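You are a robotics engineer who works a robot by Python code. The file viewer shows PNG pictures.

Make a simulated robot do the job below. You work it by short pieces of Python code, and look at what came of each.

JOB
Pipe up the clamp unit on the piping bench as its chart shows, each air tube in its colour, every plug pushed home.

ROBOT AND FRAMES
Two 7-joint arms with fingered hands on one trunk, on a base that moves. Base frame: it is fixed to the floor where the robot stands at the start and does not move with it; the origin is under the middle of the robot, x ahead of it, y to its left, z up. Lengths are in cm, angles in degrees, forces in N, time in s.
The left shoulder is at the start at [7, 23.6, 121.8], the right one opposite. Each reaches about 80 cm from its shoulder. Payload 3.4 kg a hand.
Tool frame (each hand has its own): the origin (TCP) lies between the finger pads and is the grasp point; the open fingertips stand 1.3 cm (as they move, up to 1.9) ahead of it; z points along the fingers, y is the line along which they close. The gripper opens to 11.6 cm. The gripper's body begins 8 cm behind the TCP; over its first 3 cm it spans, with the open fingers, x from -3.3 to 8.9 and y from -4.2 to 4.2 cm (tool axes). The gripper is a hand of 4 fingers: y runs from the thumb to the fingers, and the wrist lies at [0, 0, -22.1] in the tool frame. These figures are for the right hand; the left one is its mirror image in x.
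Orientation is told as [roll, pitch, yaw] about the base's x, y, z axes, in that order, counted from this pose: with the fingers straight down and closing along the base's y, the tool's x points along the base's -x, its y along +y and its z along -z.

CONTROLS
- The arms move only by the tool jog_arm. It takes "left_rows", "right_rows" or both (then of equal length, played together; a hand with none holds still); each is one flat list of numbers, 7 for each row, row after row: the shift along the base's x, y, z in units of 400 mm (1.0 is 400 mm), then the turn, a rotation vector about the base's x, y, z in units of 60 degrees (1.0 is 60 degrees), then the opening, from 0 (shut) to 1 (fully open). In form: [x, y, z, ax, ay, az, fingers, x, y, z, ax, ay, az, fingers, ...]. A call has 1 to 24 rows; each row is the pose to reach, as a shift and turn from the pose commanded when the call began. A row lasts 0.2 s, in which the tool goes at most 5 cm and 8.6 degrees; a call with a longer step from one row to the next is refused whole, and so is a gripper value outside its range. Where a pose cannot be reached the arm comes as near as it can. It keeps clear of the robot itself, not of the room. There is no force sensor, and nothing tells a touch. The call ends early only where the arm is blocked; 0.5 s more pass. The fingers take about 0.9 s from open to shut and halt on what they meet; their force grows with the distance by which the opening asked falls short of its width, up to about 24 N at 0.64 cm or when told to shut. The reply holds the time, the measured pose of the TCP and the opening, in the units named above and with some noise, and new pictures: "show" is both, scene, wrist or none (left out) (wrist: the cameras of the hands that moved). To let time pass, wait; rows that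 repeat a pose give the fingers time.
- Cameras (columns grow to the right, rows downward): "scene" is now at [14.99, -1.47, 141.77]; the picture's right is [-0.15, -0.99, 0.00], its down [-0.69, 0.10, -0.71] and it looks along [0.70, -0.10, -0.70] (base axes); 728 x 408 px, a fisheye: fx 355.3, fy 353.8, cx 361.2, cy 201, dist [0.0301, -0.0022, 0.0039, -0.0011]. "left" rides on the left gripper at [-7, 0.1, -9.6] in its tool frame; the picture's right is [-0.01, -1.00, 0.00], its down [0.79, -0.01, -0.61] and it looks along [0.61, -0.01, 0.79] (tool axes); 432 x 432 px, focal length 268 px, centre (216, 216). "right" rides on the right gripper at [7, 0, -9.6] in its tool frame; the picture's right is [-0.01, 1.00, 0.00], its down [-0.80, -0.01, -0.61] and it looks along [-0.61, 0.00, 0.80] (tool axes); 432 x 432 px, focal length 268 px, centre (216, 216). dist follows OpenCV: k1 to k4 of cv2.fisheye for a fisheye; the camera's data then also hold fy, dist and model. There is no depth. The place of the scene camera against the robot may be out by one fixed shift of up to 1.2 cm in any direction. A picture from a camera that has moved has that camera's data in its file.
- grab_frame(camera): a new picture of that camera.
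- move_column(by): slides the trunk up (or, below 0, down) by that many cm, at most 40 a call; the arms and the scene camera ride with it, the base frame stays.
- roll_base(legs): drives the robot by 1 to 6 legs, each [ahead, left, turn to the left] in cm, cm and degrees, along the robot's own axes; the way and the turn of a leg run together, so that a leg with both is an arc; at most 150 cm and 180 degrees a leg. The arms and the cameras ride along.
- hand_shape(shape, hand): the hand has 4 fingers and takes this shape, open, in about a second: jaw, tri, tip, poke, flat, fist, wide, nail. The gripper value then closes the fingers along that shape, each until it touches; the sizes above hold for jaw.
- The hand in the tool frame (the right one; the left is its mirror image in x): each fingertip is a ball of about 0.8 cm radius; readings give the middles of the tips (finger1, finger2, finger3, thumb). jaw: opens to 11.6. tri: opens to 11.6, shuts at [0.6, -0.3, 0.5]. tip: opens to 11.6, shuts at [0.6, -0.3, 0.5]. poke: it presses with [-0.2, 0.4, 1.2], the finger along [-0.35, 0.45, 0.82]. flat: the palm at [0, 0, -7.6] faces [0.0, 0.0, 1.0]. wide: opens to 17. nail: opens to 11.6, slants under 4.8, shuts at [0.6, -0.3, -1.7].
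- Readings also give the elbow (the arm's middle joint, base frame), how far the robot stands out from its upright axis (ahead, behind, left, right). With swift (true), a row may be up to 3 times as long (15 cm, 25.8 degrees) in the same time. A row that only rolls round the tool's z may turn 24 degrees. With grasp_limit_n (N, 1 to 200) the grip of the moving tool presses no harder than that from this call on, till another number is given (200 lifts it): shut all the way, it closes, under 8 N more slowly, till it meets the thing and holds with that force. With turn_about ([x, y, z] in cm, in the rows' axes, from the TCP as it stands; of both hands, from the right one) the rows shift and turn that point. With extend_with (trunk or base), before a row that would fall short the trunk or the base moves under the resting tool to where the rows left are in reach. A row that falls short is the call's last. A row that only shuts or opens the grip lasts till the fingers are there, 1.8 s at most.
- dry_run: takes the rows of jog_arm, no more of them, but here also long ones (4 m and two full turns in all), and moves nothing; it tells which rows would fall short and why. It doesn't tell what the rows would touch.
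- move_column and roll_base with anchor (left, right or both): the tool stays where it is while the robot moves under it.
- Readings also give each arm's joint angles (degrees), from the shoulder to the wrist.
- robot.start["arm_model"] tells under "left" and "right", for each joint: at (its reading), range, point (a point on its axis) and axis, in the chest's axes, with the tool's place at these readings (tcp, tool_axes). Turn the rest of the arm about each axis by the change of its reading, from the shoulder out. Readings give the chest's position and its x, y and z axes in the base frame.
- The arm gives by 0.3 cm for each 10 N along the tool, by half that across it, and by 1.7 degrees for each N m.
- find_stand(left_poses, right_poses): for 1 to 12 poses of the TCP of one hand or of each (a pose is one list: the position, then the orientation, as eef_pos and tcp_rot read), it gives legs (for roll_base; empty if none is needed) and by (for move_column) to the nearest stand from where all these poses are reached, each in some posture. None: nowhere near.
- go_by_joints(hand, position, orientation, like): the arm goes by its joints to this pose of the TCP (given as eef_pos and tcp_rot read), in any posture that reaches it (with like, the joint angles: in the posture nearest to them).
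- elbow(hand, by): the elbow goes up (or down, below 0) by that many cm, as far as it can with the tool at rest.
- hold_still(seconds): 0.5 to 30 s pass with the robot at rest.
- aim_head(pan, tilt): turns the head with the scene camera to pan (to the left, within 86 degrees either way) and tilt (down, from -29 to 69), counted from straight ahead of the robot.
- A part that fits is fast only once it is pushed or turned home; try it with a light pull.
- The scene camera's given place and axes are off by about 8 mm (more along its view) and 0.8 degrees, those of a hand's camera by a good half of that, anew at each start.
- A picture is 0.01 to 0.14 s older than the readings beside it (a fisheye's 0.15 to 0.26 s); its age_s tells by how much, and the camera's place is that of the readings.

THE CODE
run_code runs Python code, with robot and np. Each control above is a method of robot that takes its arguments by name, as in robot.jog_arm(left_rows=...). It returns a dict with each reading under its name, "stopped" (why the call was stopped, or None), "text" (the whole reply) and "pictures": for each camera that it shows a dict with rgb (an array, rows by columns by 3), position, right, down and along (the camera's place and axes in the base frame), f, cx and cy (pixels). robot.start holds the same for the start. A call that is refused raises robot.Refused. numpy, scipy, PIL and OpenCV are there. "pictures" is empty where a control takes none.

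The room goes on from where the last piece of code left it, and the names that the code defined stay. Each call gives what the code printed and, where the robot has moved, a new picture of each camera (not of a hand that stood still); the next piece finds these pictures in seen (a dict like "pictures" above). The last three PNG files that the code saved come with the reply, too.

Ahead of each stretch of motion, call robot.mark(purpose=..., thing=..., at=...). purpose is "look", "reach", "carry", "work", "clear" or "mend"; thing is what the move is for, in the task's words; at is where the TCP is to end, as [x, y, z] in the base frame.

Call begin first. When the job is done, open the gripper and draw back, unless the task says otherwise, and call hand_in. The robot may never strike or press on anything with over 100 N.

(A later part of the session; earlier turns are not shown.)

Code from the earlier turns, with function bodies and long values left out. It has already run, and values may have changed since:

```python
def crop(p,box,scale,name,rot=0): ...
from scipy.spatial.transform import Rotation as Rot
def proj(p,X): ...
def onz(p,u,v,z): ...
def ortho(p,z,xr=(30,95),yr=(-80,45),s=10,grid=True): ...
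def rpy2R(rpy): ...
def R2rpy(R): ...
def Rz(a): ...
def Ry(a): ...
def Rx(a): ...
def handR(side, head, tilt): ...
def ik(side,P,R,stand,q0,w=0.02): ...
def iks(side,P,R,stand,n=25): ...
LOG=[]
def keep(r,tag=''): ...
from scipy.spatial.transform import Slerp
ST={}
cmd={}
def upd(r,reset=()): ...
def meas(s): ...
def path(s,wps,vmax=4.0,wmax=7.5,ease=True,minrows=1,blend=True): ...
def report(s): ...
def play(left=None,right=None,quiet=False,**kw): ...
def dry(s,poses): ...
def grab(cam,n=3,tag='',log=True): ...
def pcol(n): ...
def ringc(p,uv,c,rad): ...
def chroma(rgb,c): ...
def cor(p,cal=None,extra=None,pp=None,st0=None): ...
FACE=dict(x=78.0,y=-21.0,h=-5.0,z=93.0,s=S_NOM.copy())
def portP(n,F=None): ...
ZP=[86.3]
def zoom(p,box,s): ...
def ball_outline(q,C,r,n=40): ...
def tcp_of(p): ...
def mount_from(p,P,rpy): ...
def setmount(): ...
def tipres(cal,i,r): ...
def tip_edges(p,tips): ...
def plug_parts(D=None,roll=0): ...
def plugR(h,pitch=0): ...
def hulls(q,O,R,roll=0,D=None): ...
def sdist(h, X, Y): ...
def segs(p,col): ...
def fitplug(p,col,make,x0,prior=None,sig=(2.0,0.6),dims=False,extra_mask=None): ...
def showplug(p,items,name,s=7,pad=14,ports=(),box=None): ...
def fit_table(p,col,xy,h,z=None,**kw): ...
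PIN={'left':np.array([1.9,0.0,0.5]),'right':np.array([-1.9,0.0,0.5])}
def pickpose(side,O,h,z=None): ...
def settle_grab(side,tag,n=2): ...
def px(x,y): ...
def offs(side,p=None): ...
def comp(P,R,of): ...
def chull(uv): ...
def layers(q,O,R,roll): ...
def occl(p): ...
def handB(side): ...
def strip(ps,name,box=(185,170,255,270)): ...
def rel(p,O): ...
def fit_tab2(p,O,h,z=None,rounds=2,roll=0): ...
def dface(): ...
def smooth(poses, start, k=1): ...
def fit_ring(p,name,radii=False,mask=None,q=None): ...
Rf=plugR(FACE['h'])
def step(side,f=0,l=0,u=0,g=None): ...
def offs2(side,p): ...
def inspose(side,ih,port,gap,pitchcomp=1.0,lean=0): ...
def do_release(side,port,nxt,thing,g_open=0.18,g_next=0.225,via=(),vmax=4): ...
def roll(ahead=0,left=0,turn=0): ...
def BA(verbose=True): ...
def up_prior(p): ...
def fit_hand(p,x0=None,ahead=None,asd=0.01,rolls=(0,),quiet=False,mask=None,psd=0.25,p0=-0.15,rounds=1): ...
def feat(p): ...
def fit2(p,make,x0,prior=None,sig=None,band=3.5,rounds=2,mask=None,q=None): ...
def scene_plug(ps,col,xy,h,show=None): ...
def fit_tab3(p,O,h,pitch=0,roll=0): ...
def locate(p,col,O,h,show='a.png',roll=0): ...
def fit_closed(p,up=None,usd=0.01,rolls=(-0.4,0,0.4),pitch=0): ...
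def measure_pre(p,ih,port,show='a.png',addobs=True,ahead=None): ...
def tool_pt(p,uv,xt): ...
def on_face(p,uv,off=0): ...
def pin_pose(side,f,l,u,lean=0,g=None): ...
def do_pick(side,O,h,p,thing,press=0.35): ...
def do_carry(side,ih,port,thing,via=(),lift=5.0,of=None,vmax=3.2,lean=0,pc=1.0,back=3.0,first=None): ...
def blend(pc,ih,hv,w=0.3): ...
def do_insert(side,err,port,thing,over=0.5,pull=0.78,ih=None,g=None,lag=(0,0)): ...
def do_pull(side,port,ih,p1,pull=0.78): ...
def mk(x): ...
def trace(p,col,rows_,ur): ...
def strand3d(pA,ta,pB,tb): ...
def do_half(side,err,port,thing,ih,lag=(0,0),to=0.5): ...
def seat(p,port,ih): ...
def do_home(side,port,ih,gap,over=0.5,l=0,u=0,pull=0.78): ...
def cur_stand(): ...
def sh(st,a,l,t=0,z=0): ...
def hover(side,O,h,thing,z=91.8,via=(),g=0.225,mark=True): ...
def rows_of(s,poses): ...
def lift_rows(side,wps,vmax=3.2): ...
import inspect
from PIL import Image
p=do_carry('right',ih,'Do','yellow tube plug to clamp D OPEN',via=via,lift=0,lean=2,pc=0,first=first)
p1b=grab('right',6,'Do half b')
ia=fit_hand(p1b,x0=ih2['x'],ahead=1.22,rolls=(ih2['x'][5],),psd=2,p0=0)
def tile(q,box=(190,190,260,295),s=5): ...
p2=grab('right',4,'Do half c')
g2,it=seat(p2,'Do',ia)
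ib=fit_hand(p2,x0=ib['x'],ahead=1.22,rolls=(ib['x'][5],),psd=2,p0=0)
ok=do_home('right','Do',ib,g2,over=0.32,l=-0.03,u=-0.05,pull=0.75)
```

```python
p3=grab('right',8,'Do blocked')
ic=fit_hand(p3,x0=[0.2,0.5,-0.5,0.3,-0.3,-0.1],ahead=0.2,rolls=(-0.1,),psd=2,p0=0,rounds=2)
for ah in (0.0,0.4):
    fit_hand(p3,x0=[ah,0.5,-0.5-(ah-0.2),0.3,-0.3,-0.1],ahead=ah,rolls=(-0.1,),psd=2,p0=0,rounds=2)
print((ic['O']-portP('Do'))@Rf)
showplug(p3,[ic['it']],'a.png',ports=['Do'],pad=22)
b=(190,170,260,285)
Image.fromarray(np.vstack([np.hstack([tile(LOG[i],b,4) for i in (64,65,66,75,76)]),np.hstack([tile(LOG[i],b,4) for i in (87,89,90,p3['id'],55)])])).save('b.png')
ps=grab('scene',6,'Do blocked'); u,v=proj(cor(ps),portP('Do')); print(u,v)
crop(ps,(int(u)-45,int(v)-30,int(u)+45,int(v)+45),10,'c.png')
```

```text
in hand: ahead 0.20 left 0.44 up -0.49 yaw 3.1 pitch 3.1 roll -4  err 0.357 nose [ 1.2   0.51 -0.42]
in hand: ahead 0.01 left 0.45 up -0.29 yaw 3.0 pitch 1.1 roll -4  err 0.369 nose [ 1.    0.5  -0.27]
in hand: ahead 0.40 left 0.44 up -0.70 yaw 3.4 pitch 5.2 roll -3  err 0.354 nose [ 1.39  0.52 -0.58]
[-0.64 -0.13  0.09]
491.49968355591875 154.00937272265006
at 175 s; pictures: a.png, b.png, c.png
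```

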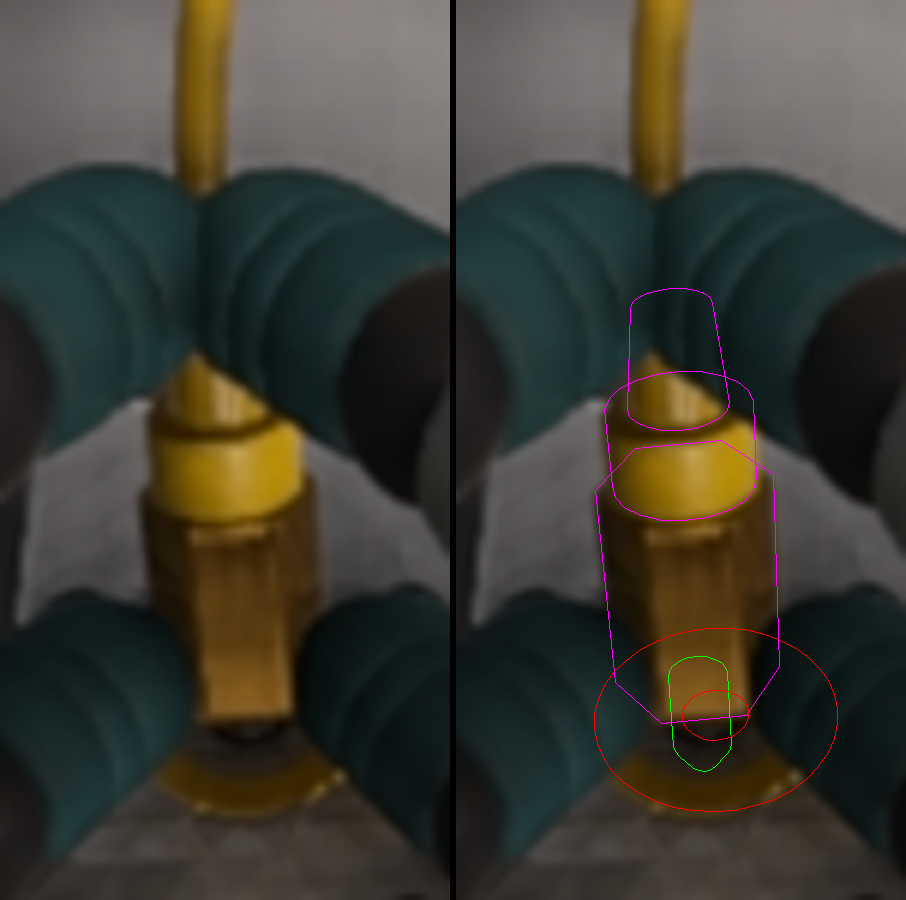

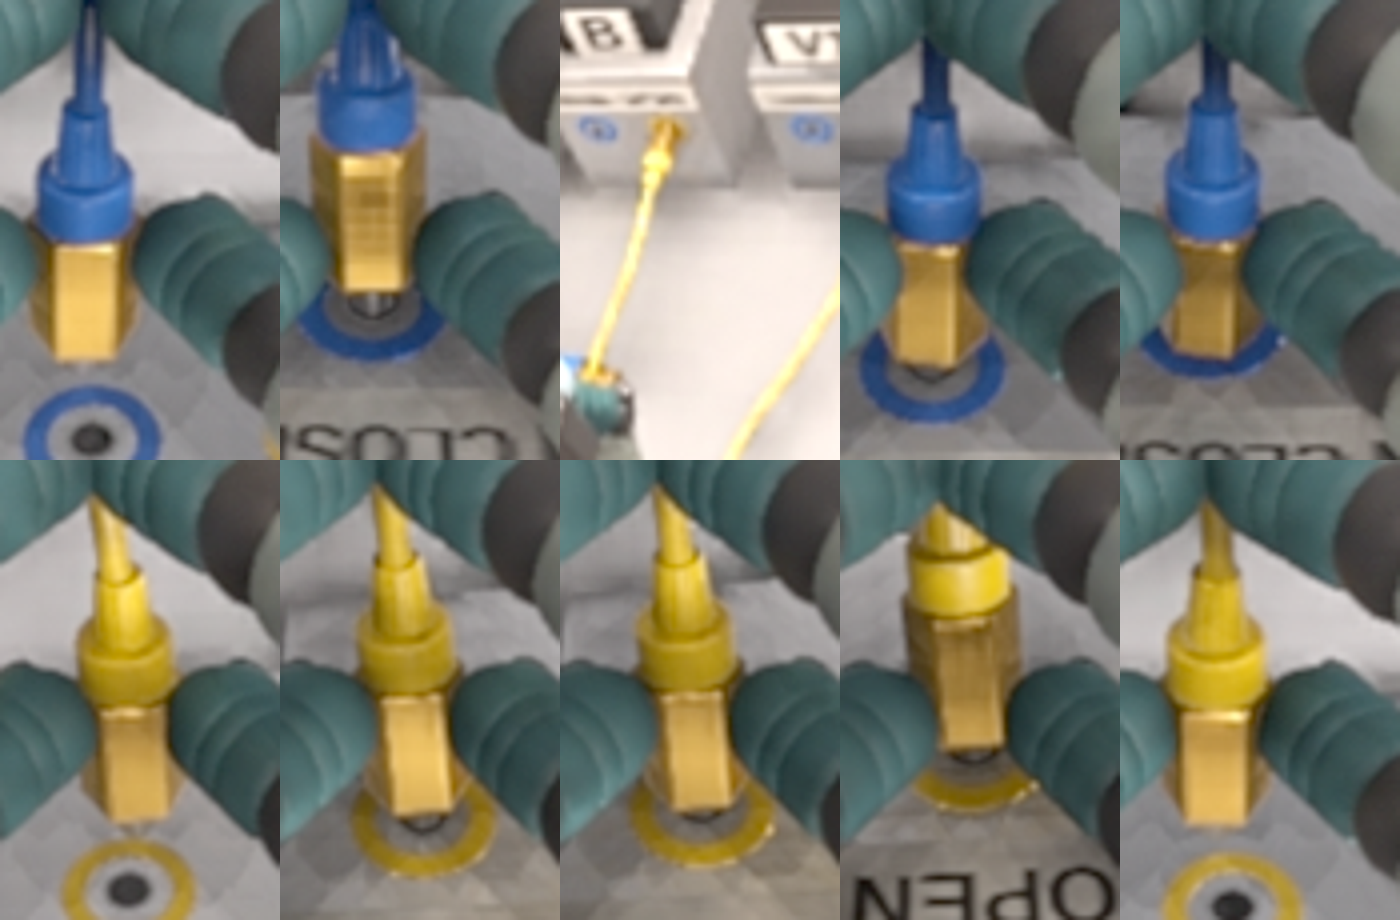

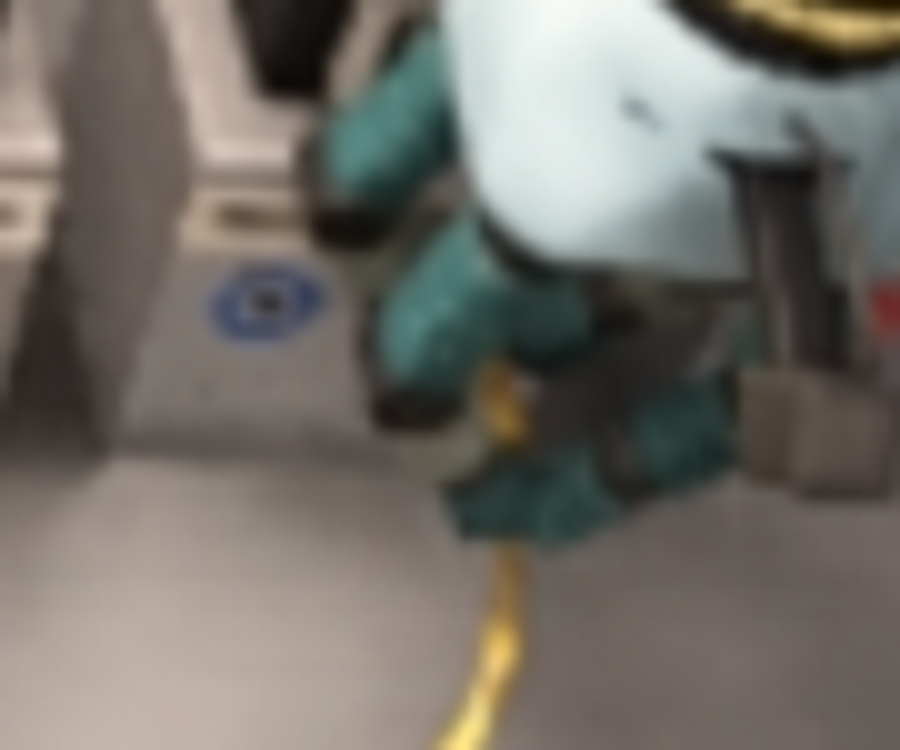

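```python
for q in LOG:
    if q['cam']!='scene' and 'tips' in q and any(k in q['tag'] for k in ('closed','pre','half','home','pull','lifted','blocked','laid','roll')):
        t=q['tips']; print(q['id'],q['cam'][0],q['tag'][-22:].ljust(22),'front y %.2f %.2f gap %.2f z %.2f %.2f x %.2f %.2f| rear y %.2f %.2f gap %.2f z %.2f %.2f'%(t[1,1],t[2,1],t[1,1]-t[2,1],t[1,2],t[2,2],t[1,0],t[2,0],t[0,1],t[3,1],t[0,1]-t[3,1],t[0,2],t[3,2]))
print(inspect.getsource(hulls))
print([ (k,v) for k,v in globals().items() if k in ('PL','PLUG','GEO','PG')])
```

```text
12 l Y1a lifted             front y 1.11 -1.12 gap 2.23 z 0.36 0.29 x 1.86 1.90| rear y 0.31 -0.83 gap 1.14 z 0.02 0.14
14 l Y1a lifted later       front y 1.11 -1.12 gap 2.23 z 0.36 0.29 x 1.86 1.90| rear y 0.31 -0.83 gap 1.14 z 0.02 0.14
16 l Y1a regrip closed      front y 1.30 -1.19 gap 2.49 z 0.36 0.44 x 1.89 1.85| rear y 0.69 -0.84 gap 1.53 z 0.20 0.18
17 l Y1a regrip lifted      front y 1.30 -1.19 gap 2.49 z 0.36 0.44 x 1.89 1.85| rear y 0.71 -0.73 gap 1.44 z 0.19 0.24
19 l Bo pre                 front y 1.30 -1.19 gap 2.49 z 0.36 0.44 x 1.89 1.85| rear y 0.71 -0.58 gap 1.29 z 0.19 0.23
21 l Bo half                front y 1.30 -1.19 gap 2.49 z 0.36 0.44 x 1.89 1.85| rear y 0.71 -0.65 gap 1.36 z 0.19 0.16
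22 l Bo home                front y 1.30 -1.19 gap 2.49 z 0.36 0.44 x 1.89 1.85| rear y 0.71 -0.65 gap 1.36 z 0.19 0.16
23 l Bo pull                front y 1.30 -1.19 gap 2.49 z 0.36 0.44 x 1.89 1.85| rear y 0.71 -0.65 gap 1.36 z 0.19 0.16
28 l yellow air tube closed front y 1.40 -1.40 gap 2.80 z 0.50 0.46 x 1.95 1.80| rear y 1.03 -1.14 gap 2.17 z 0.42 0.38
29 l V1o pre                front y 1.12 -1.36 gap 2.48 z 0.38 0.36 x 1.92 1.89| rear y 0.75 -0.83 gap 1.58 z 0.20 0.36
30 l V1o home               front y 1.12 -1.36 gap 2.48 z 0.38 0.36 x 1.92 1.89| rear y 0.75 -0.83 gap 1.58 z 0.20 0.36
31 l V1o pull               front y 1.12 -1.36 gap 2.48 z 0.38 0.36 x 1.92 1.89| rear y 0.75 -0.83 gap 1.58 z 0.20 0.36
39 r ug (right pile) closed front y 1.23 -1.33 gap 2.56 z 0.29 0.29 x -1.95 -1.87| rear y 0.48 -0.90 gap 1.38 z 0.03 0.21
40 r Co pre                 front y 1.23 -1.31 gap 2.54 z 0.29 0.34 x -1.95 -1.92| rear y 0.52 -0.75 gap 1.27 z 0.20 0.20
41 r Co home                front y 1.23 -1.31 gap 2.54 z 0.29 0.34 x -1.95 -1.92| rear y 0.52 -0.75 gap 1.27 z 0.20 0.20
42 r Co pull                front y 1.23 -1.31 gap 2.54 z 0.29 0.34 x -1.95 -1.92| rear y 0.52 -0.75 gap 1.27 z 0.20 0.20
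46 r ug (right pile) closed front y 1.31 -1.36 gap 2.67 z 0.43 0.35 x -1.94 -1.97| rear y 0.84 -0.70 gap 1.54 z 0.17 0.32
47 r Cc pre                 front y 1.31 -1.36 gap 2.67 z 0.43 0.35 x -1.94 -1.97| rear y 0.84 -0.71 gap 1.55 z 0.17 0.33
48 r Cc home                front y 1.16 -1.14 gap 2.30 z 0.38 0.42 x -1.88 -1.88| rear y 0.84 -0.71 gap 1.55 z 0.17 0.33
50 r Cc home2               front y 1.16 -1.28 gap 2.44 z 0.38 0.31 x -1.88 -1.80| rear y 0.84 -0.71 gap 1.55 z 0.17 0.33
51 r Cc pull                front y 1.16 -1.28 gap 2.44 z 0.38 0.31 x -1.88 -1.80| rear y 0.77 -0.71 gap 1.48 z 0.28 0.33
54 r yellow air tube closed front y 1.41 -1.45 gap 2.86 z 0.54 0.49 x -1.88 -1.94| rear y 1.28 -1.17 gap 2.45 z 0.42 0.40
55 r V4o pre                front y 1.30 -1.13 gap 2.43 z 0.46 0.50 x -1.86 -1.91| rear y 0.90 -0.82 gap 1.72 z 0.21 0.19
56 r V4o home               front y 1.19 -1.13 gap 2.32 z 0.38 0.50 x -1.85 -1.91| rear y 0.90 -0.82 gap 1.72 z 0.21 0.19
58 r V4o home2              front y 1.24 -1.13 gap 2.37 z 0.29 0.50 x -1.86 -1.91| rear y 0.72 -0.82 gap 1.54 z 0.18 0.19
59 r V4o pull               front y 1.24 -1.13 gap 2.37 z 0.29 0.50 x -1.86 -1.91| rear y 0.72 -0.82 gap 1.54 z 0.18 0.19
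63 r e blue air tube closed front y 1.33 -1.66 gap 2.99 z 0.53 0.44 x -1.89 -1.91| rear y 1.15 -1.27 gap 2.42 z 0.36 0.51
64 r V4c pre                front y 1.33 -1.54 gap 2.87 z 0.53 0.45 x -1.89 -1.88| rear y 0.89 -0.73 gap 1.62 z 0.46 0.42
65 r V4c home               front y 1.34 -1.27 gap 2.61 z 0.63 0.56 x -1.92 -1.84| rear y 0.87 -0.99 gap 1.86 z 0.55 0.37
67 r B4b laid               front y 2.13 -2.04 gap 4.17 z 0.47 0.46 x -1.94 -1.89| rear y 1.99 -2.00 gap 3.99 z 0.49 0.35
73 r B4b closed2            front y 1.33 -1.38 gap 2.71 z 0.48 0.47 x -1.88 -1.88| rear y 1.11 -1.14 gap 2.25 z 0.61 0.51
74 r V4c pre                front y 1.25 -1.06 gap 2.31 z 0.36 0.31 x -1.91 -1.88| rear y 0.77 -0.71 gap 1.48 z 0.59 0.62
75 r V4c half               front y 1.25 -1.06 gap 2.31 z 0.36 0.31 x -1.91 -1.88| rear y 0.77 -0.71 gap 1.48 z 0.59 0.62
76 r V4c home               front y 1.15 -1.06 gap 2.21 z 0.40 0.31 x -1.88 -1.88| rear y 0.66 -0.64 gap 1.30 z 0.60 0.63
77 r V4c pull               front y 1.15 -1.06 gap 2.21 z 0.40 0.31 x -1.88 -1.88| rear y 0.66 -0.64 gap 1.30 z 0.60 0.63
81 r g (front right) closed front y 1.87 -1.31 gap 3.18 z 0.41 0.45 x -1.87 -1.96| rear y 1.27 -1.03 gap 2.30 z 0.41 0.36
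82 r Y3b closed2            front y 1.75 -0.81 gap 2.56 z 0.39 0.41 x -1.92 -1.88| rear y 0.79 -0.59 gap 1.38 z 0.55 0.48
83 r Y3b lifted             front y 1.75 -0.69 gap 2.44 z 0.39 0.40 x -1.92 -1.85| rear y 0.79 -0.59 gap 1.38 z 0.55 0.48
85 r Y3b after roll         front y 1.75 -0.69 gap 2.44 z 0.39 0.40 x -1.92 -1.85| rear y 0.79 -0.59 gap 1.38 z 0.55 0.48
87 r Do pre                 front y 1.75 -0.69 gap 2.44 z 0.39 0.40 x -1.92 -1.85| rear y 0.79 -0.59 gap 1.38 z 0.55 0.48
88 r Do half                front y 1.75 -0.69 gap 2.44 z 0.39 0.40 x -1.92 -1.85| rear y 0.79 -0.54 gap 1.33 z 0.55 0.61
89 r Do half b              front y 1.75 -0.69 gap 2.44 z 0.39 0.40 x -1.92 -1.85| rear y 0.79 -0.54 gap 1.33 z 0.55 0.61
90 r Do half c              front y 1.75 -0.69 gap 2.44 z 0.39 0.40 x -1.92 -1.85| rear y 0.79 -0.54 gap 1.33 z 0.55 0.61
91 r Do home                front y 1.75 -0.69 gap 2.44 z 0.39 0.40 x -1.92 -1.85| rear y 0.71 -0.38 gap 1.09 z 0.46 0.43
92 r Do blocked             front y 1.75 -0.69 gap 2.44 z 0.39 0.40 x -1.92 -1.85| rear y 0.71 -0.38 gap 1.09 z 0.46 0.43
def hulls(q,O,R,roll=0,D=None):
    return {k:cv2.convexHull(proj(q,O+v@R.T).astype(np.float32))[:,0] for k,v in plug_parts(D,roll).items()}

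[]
at 175 s; pictures: none, as the robot has not moved
```

```python
side='right'
P0,R0=cmd[side]['P'].copy(),cmd[side]['R']
C0=P0+R0@PIN[side]; print((C0-portP('Do'))@Rf)
Ru=handR('right',FACE['h']-3.2,0)
sl=Slerp([0,1],Rot.from_matrix([R0,Ru]))
Cend=portP('Do')+Rf@np.array([-5.0,-0.55,0]); Cend[2]=87.6-0.5
def pp(f,dz,t,g=0.0):
    C=C0+Rf@np.array([f,0.15*min(1,-f/2),dz]); R=sl(t).as_matrix(); return C-R@PIN[side],R,g
fe=((Cend-C0)@Rf)[0]; ze=Cend[2]-C0[2]
rows=[pp(-0.55,0.1,0),pp(-1.3,0.05,0.15),pp(-2.3,-0.7,0.45),pp(-3.3,-2.0,0.75),pp(fe+0.3,ze+0.9,1),pp(fe,ze+0.25,1),pp(fe,ze,1)]
robot.mark(purpose="mend", thing="yellow tube plug that slid in the pinch: set it down to grip anew", at=[float(x) for x in rows[-1][0]])
print(dry(side,rows))
play(right=rows)
pl_=grab('right',3,'Y3b set down')
Image.fromarray(tile(pl_,(170,140,270,300),6)).save('a.png')
```

```text
[-0.52 -0.7   0.11]
every row is in reach
right fingertips at the last pose, as now bent (base frame): [[69.3, -56.5, 87.2], [73.2, -56.1, 87.3], [72.9, -58.5, 87.3], [69.2, -57.6, 87.2]]
right t=176.9 P=[ 71.24 -57.54  87.54] dP=[ 0.09  0.08 -0.06] dR=[ 0.01  0.1  -0.17] open=0.0 q=[79.6, 50.0, -97.3, 92.3, 82.4, -75.0, -43.2]
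at 177 s; pictures: scene, right, a.png
```

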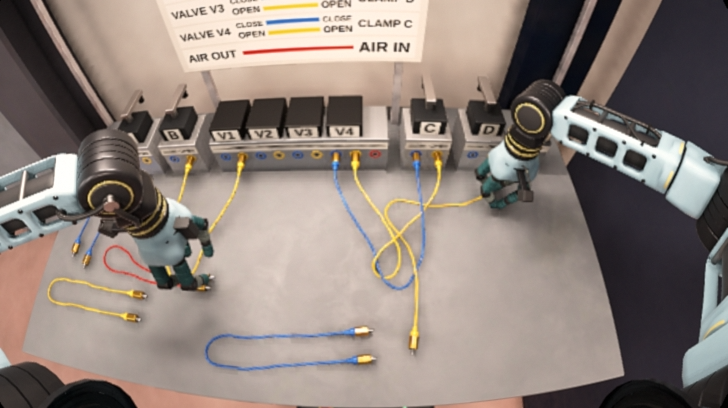

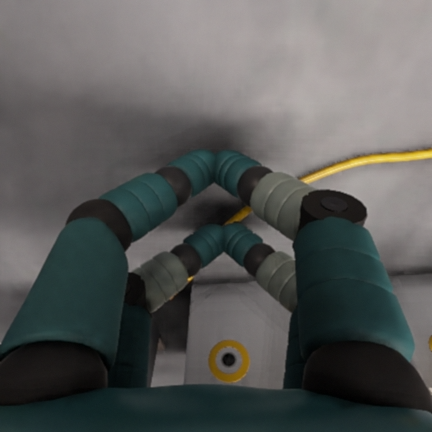

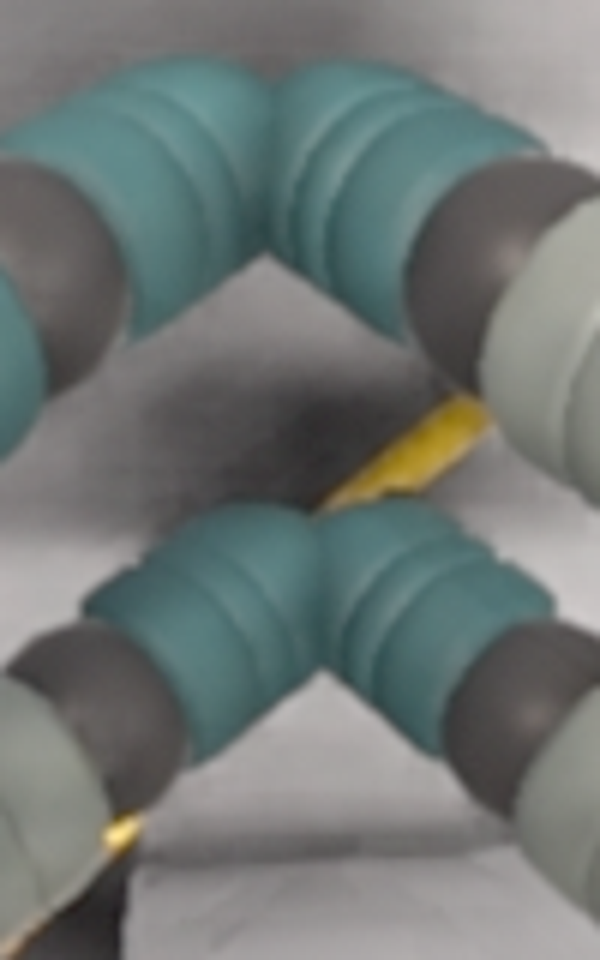

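```python
q=cor(pl_)
for uv,z in (((430,154),86.3),((350,162),86.3),((305,177),86.3),((248,209),86.4),((228,223),86.5),((190,278),87.2),((172,298),87.0)):
    print(uv,onz(q,*uv,z))
Image.fromarray(tile(pl_,(120,190,260,340),6)).save('a.png')
ps=grab('scene',5,'Y3b fell'); u,v=proj(cor(ps),portP('Do'))
crop(ps,(int(u)-60,int(v)-20,int(u)+60,int(v)+70),9,'b.png')
print(ST['right_fingertips'])
```

```text
(430, 154) [ 70.35 -47.58  86.3 ]
(350, 162) [ 70.2  -51.01  86.3 ]
(305, 177) [ 70.66 -52.98  86.3 ]
(248, 209) [ 72.01 -55.76  86.4 ]
(228, 223) [ 72.67 -56.87  86.5 ]
(190, 278) [ 75.81 -59.51  87.2 ]
(172, 298) [ 77.74 -61.1   87.  ]
[[1.86, 0.71, 0.46], [-1.92, 0.95, 0.26], [-1.95, -0.02, 0.12], [1.91, -0.38, 0.43]]
at 177 s; pictures: a.png, b.png
```

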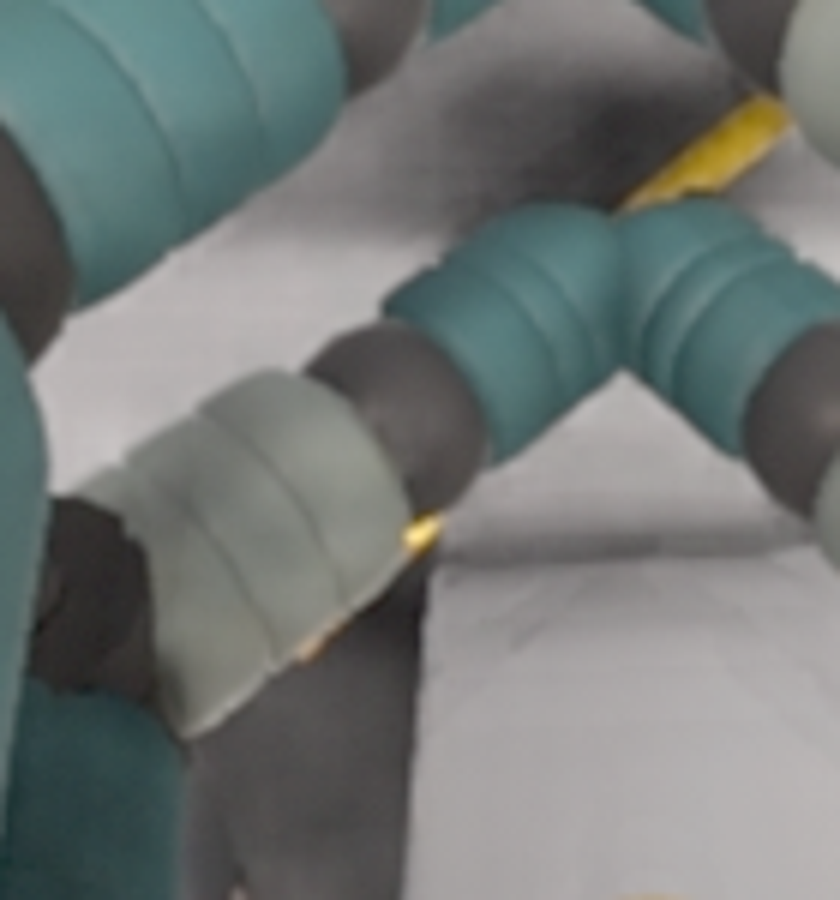

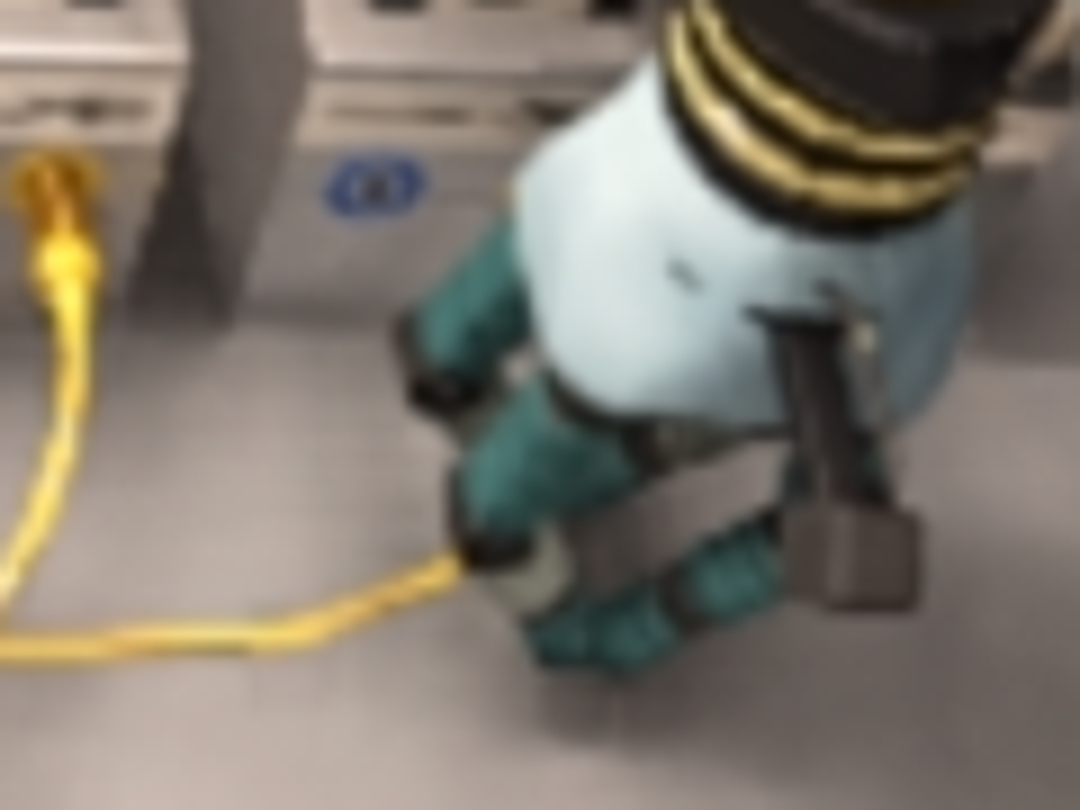

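```python
P0,R0=cmd['right']['P'].copy(),cmd['right']['R']
P1,R1,_=pin_pose('right',0.15,0,-0.42,lean=-2)
D=np.array([-9.0,0.0,0])
robot.mark(purpose="mend", thing="yellow tube that slipped out: draw it clear of clamp D", at=[float(x) for x in P1+D])
rows=[(P1,R1,0.0)]+[(P1+D*t,R1,0.0) for t in (0.06,0.22,0.45,0.7,0.9,1.0)]
play(right=rows)
pd_=grab('right',3,'Y3b dragged')
ps=grab('scene',3,'Y3b dragged'); ortho(cor(ps),ZP[0]-0.3,(40,90),(-80,-20),16).save('b.png')
```

```text
right t=178.8 P=[ 62.37 -57.4   87.54] dP=[0.05 0.23 0.29] dR=[-0.   -0.1   0.14] open=0.0 q=[77.3, 63.0, -98.2, 113.3, 78.0, -75.6, -34.9]
at 179 s; pictures: scene, right, b.png
```

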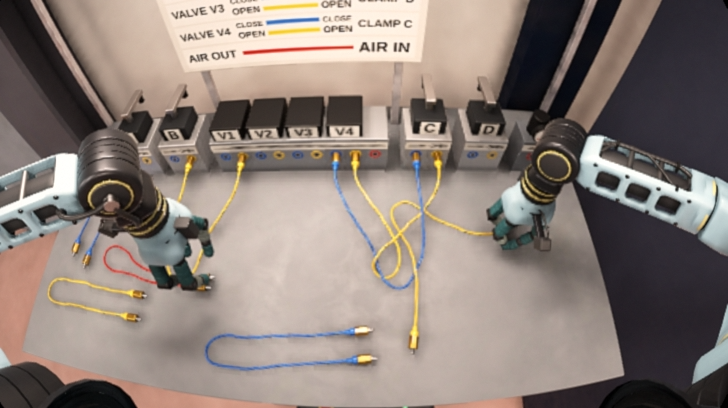

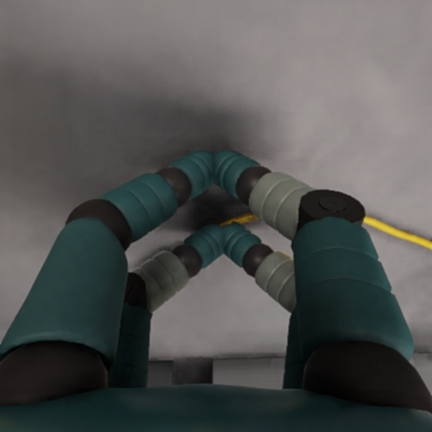

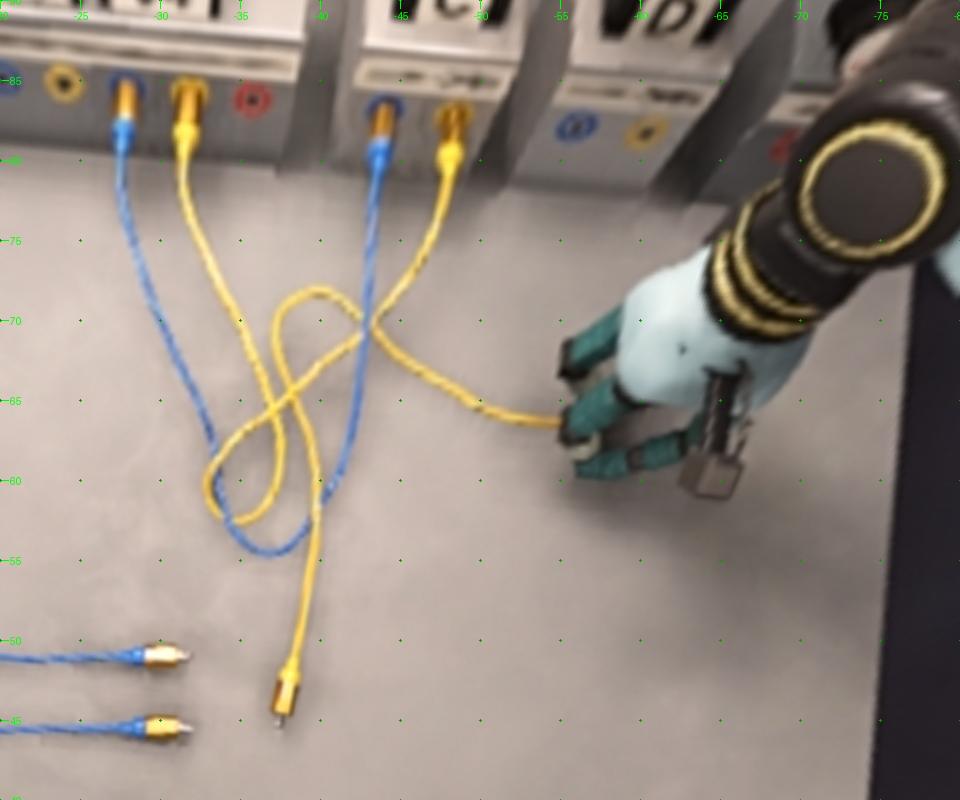

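```python
P0,R0=cmd['right']['P'].copy(),cmd['right']['R']
O=np.array([66.0,-61.5,ZP[0]]); h=-65
Ph,Rh=pickpose('right',O,h,z=91.8)
robot.mark(purpose="reach", thing="yellow tube plug (to grip anew)", at=[float(x) for x in Ph])
first=[(P0+[0,0,0.5],R0,0.0),(P0+[0,0,1.6],R0,0.03)]
sv=dict(cmd['right']); cmd['right']=dict(P=first[-1][0],R=R0,g=0.03)
rest=smooth(path('right',[(P0+[0,0,3.3],Rz(-10)@R0,0.1),(Ph,Rh,0.225)],vmax=3,wmax=8.3),first[-1][0]); cmd['right']=sv
play(right=first+rest)
p=grab('right',4,'Y3b near2')
ps=grab('scene',3,'Y3b near2'); ortho(cor(ps),ZP[0]-0.3,(40,90),(-80,-20),16).save('b.png')
```

```text
right t=181.3 P=[ 64.41 -58.47  92.03] dP=[-0.19  0.02  0.23] dR=[ 0.22 -0.01  0.2 ] open=2.58 q=[81.6, 64.2, -94.7, 112.8, 81.8, -79.9, 19.1]
at 181 s; pictures: scene, right, b.png
```

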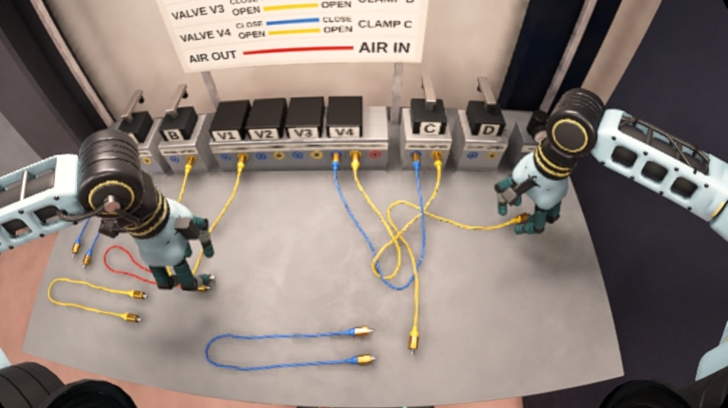

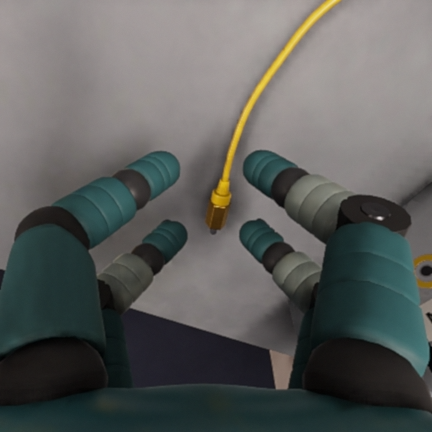

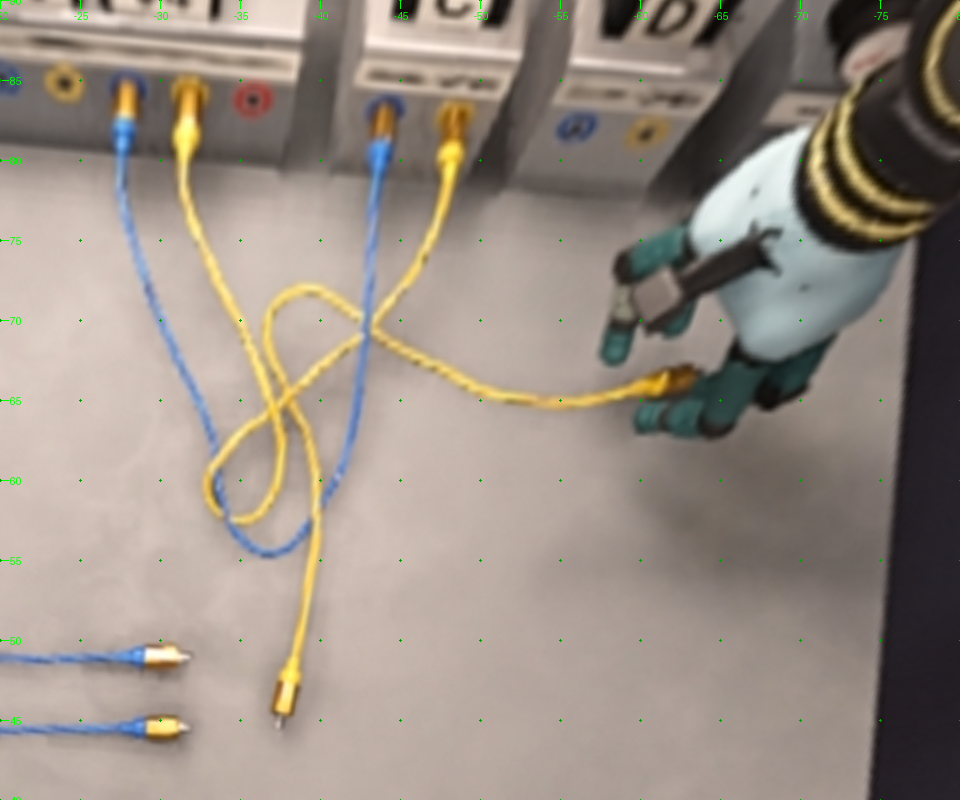

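```python
for k in ('DIM','D0','PD','PLUGD'):
    if k in globals(): print(k,globals()[k])
def leanof(q):
    P,R=tcp_of(q); B=R@handB(q['cam']); return np.degrees(np.arcsin(B[2,0])), np.degrees(np.arctan2(B[1,0],B[0,0]))-FACE['h'], np.degrees(np.arcsin(B[2,1]))
for i in (19,21,22,29,30,39,40,41,42,47,48,51,54,55,56,59,64,65,74,75,76,82,83,85,87,89,90,92):
    print(i,LOG[i]['tag'][-16:],np.round(leanof(LOG[i]),1))
b=(198,175,246,280)
ids=(82,83,85,87,89,90,92,39,40,42,54,55,59)
Image.fromarray(np.hstack([tile(LOG[i],b,5) for i in ids[:7]])).save('a.png')
Image.fromarray(np.hstack([tile(LOG[i],b,5) for i in ids[7:]])).save('b.png')
Image.fromarray(np.hstack([tile(pl_,(200,335,260,385),10),tile(p,(190,180,250,245),10)[:500]])).save('c.png')
```

```text
DIM {'rb': 0.72, 'lb': 1.96, 'rc': 0.58, 'lc': 0.7, 'r1': 0.4, 'r2': 0.31, 'lk': 0.85, 'rn': 0.26, 'ln': 1.0}
D0 {'rb': 0.734, 'lb': 1.96, 'rc': 0.612, 'lc': 0.755, 'r1': 0.435, 'r2': 0.29, 'lk': 0.87, 'rn': 0.265, 'ln': 1.01}
19 Bo pre [0.1 1.9 0.2]
21 Bo half [-0.2  1.9  0.2]
22 Bo home [-0.3  1.9  0.2]
29 V1o pre [ 1.5 -0.4  0.2]
30 V1o home [1.3 0.1 0.3]
39 ght pile) closed [ 0.3  9.1 -0.4]
40 Co pre [ 1.5 -0.1 -0.1]
41 Co home [ 1.3 -0.1 -0. ]
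42 Co pull [ 1.8 -0.2  0.1]
47 Cc pre [7.3 0.6 0.2]
48 Cc home [7.3 0.6 0. ]
51 Cc pull [7.5 0.6 0.2]
54  air tube closed [ 0.6 18.7 -0.5]
55 V4o pre [1.7 0.3 0. ]
56 V4o home [ 1.2  0.3 -0.2]
59 V4o pull [ 3.9  0.5 -0.3]
64 V4c pre [ 2.7 -0.2  0.1]
65 V4c home [ 2.6  1.5 -0. ]
74 V4c pre [ 1.9 -1.2 -0.1]
75 V4c half [ 1.9  1.3 -0.1]
76 V4c home [ 1.8  1.4 -0.1]
82 Y3b closed2 [ -0.3 162.6  -0.3]
83 Y3b lifted [   0.3 -135.     0.1]
85 Y3b after roll [   0.3 -135.1    0.1]
87 Do pre [ 2.1 -3.2  0.2]
89 Do half b [ 6.  -3.1  0.4]
90 Do half c [ 5.8 -3.1  0.2]
92 Do blocked [ 6.  -3.2  0.3]
at 181 s; pictures: a.png, b.png, c.png
```

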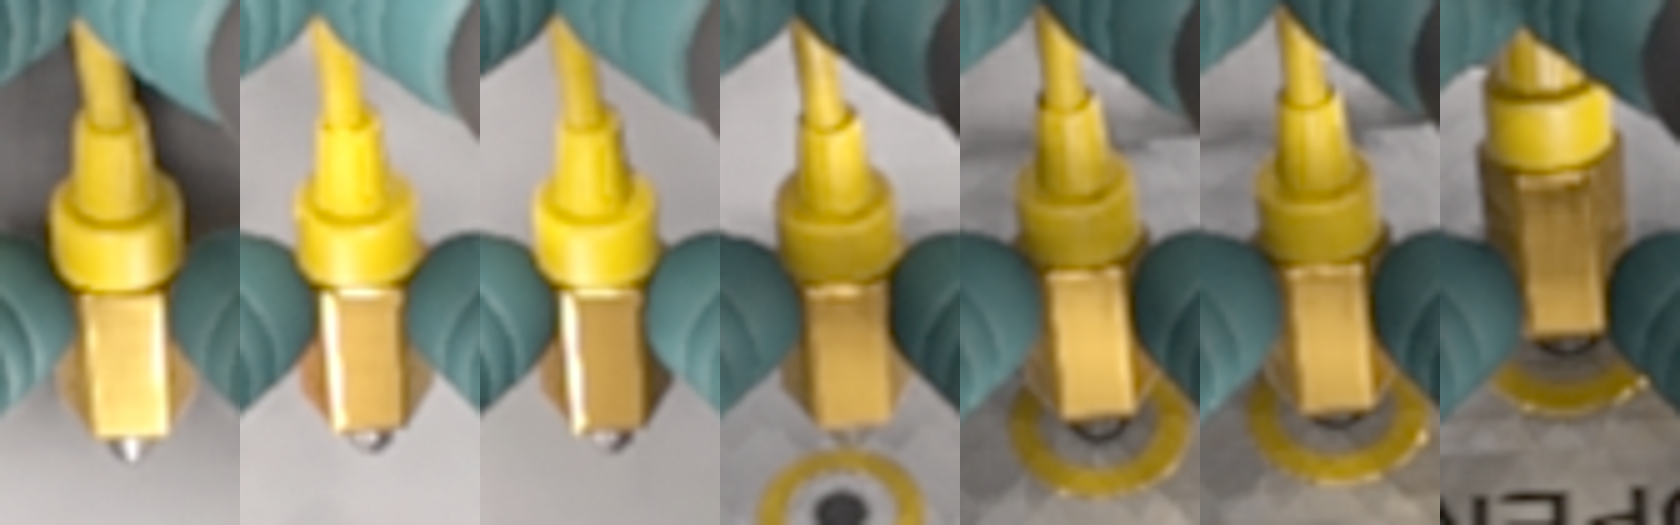

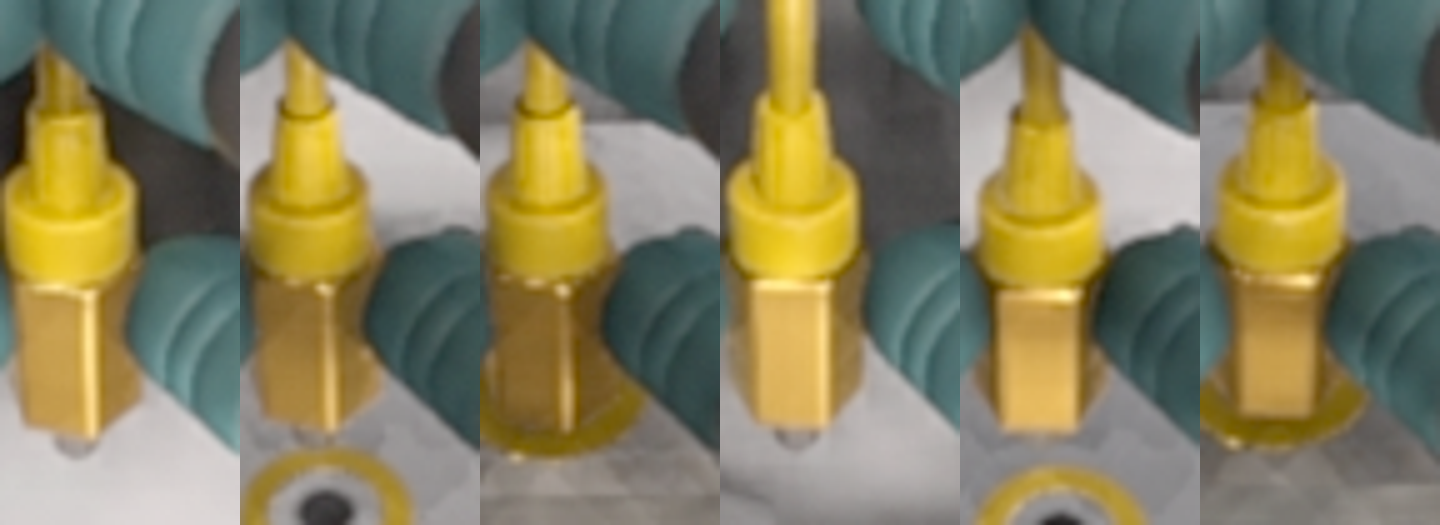

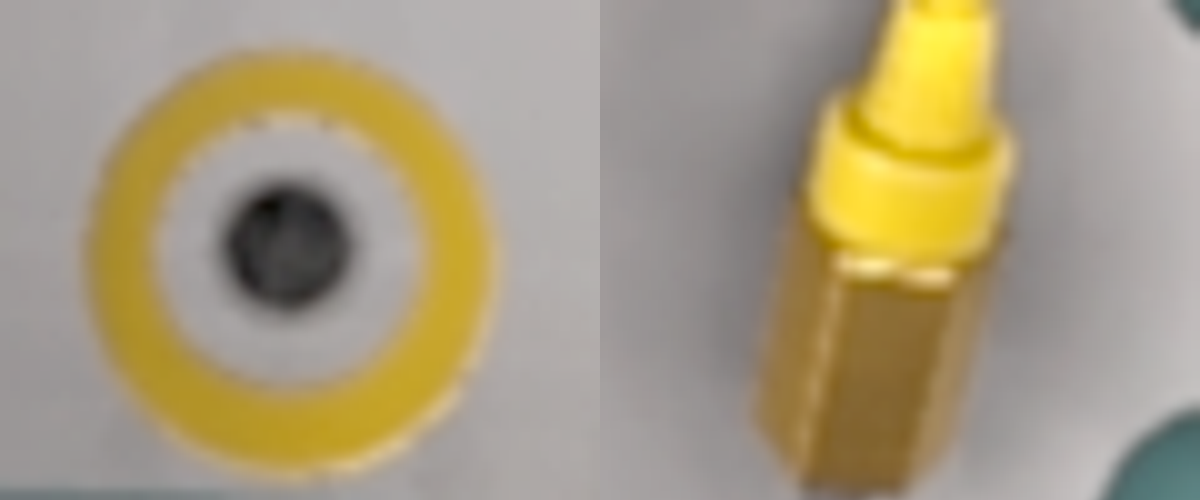

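```python
def zoomport(q,port,half=17,s=10):
    u,v=proj(cor(q),portP(port)); u=int(round(u)); v=int(round(v))
    im=q['rgb'][v-half:v+half+3,u-half:u+half].astype(float); g=im.mean(-1); im=np.clip((im/np.percentile(g,97))**0.8*235,0,255).astype(np.uint8)
    return np.array(Image.fromarray(im).resize((im.shape[1]*s,im.shape[0]*s),Image.LANCZOS))
top=[zoomport(LOG[i],pt) for i,pt in ((19,'Bo'),(21,'Bo'),(74,'V4c'),(75,'V4c'))]
bot=[zoomport(LOG[i],pt) for i,pt in ((65,'V4c'),(89,'Do'),(90,'Do'),(92,'Do'))]
Image.fromarray(np.vstack([np.hstack(top),np.hstack(bot)])).save('a.png')
for i,pt in ((19,'Bo'),(21,'Bo'),(22,'Bo'),(29,'V1o'),(30,'V1o')):
    q=LOG[i]; P_,R_=tcp_of(q)
    i_=fit_hand(q,x0=[1.4,0,-0.2,0,0,0],ahead=1.4,rolls=(0,),psd=1,p0=0,quiet=True,rounds=2)
    print(i,q['tag'],'pin',(P_+R_@PIN['left']-portP(pt))@Rf,i_['x'],'gap',seat(q,pt,i_)[0] if 'pre' not in q['tag'] else '')
b=(190,170,245,285)
Image.fromarray(np.hstack([tile(LOG[i],b,5) for i in (17,19,21,22,23)])).save('b.png')
```

```text
19 Bo pre pin [-3.7   0.14  0.35] [ 1.41 -0.06 -0.21 -0.16 -0.18 -0.01] gap 
21 Bo half pin [-1.96 -0.03  0.24] [ 1.4  -0.06 -0.21 -0.15 -0.1   0.  ] gap 0.5700000000000007
22 Bo home pin [-1.25  0.14  0.12] [ 1.4  -0.04 -0.09 -0.14  1.17  0.08] gap -0.04999999999999982
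29 V1o pre pin [-3.45  0.09  0.34] [ 1.4   0.02 -0.39 -0.12  0.03 -0.06] gap 
30 V1o home pin [-1.15 -0.02  0.14] [ 1.4   0.03 -0.21 -0.15  1.22 -0.07] gap -0.039999999999999813
at 181 s; pictures: a.png, b.png
```

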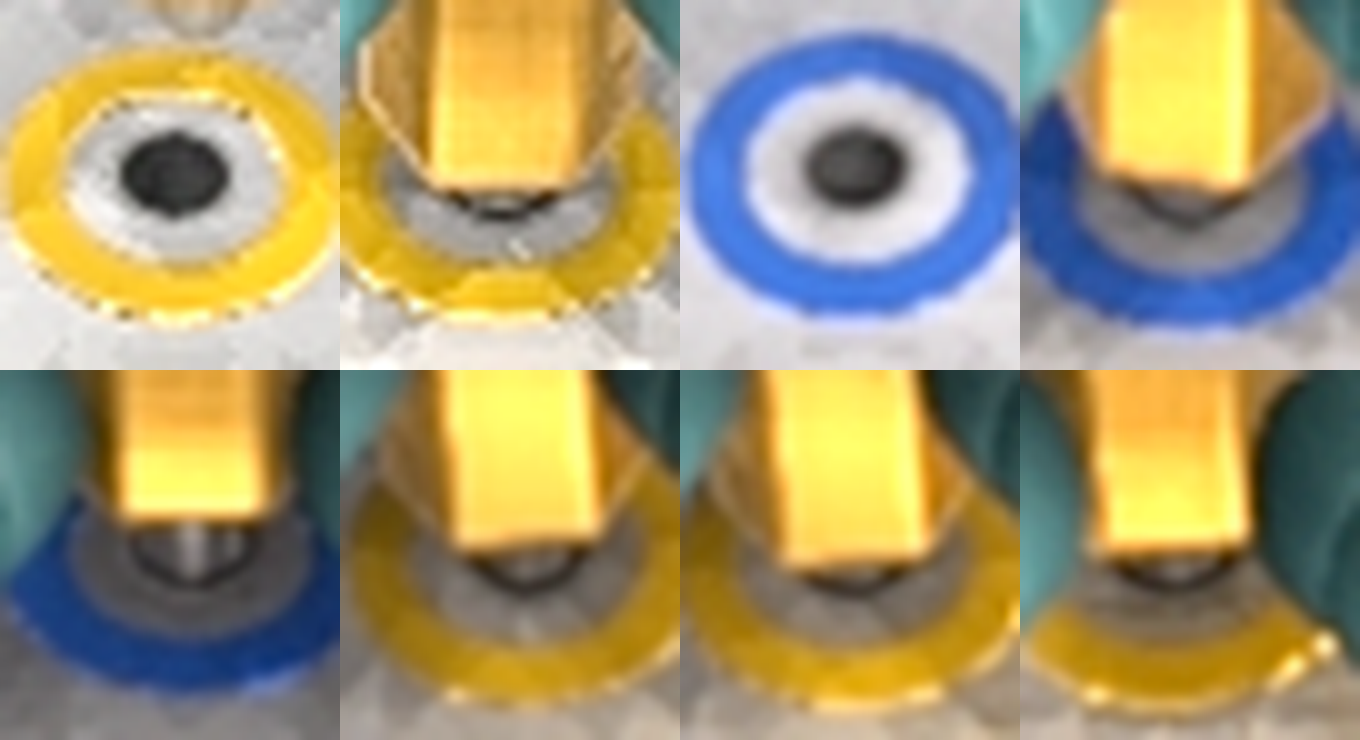

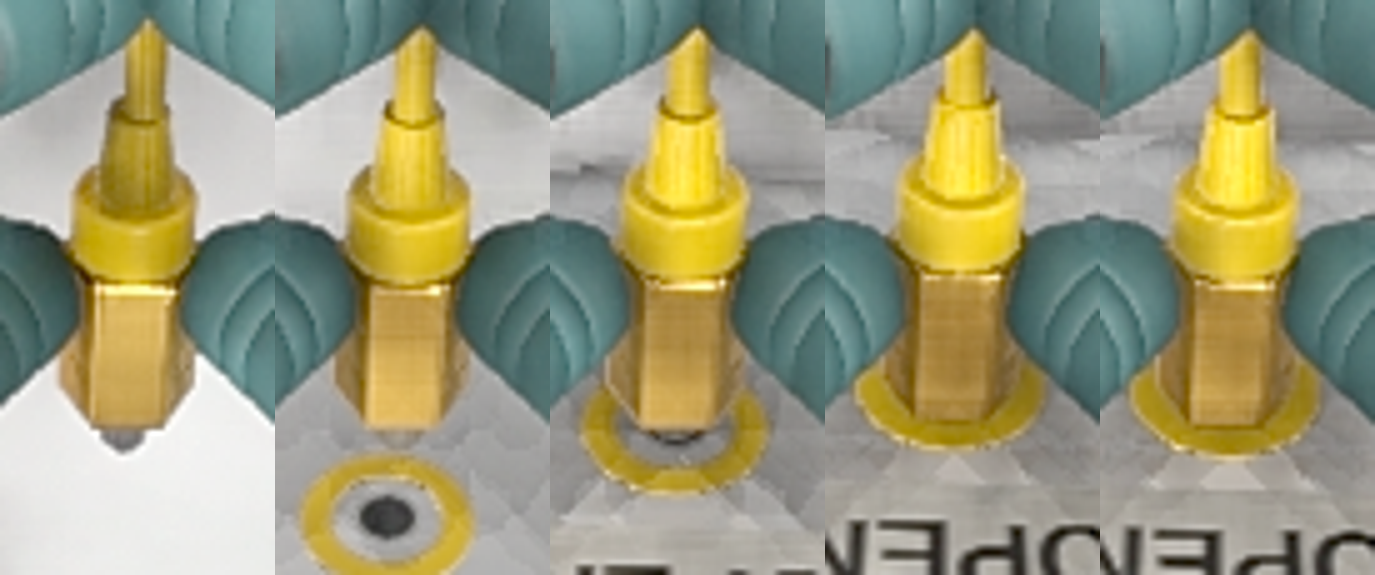

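```python
O,h=scene_plug(ps,'y',[66.6,-63.2],-75)
O,h=locate(p,'y',O,h,show='b.png')
hv=rel(p,O)
pc=do_pick('right',O,h,p,'yellow tube plug (to grip anew)',press=0.28)
ih=fit_closed(pc); hv=rel(pc,O); print('hover-based',hv)
showplug(pc,[ih['it']],'a.png',pad=20)
```

```text
scene plug [ 66.2  -62.59  86.62] -77.3 0.1
plug [ 66.52 -62.61  86.62] heading -74.7 pitch -5.5 roll -2 err 0.281 rel [ 2.83  0.04 -4.72] [np.float64(-2.2), np.float64(-5.5)]
right t=183.5 P=[ 65.74 -59.36  87.45] dP=[-0.06  0.17  0.37] dR=[ 0.01 -0.21  0.06] open=0.79 q=[76.4, 61.0, -96.0, 105.9, 78.3, -74.8, 26.6]
tips [[1.87, 1.18, 0.56], [-1.87, 1.41, 0.5], [-1.85, -1.43, 0.51], [1.93, -1.03, 0.44]]
up by height -0.31 by tips -0.20 [ 65.7  -59.26  87.41]
closed: ahead 1.63 left -0.02 up -0.25 yaw -0.6 pitch -1.9 roll -1  err 0.356
hover-based [ 1.55 -0.09 -0.31]
at 184 s; pictures: scene, right, b.png, a.png
```

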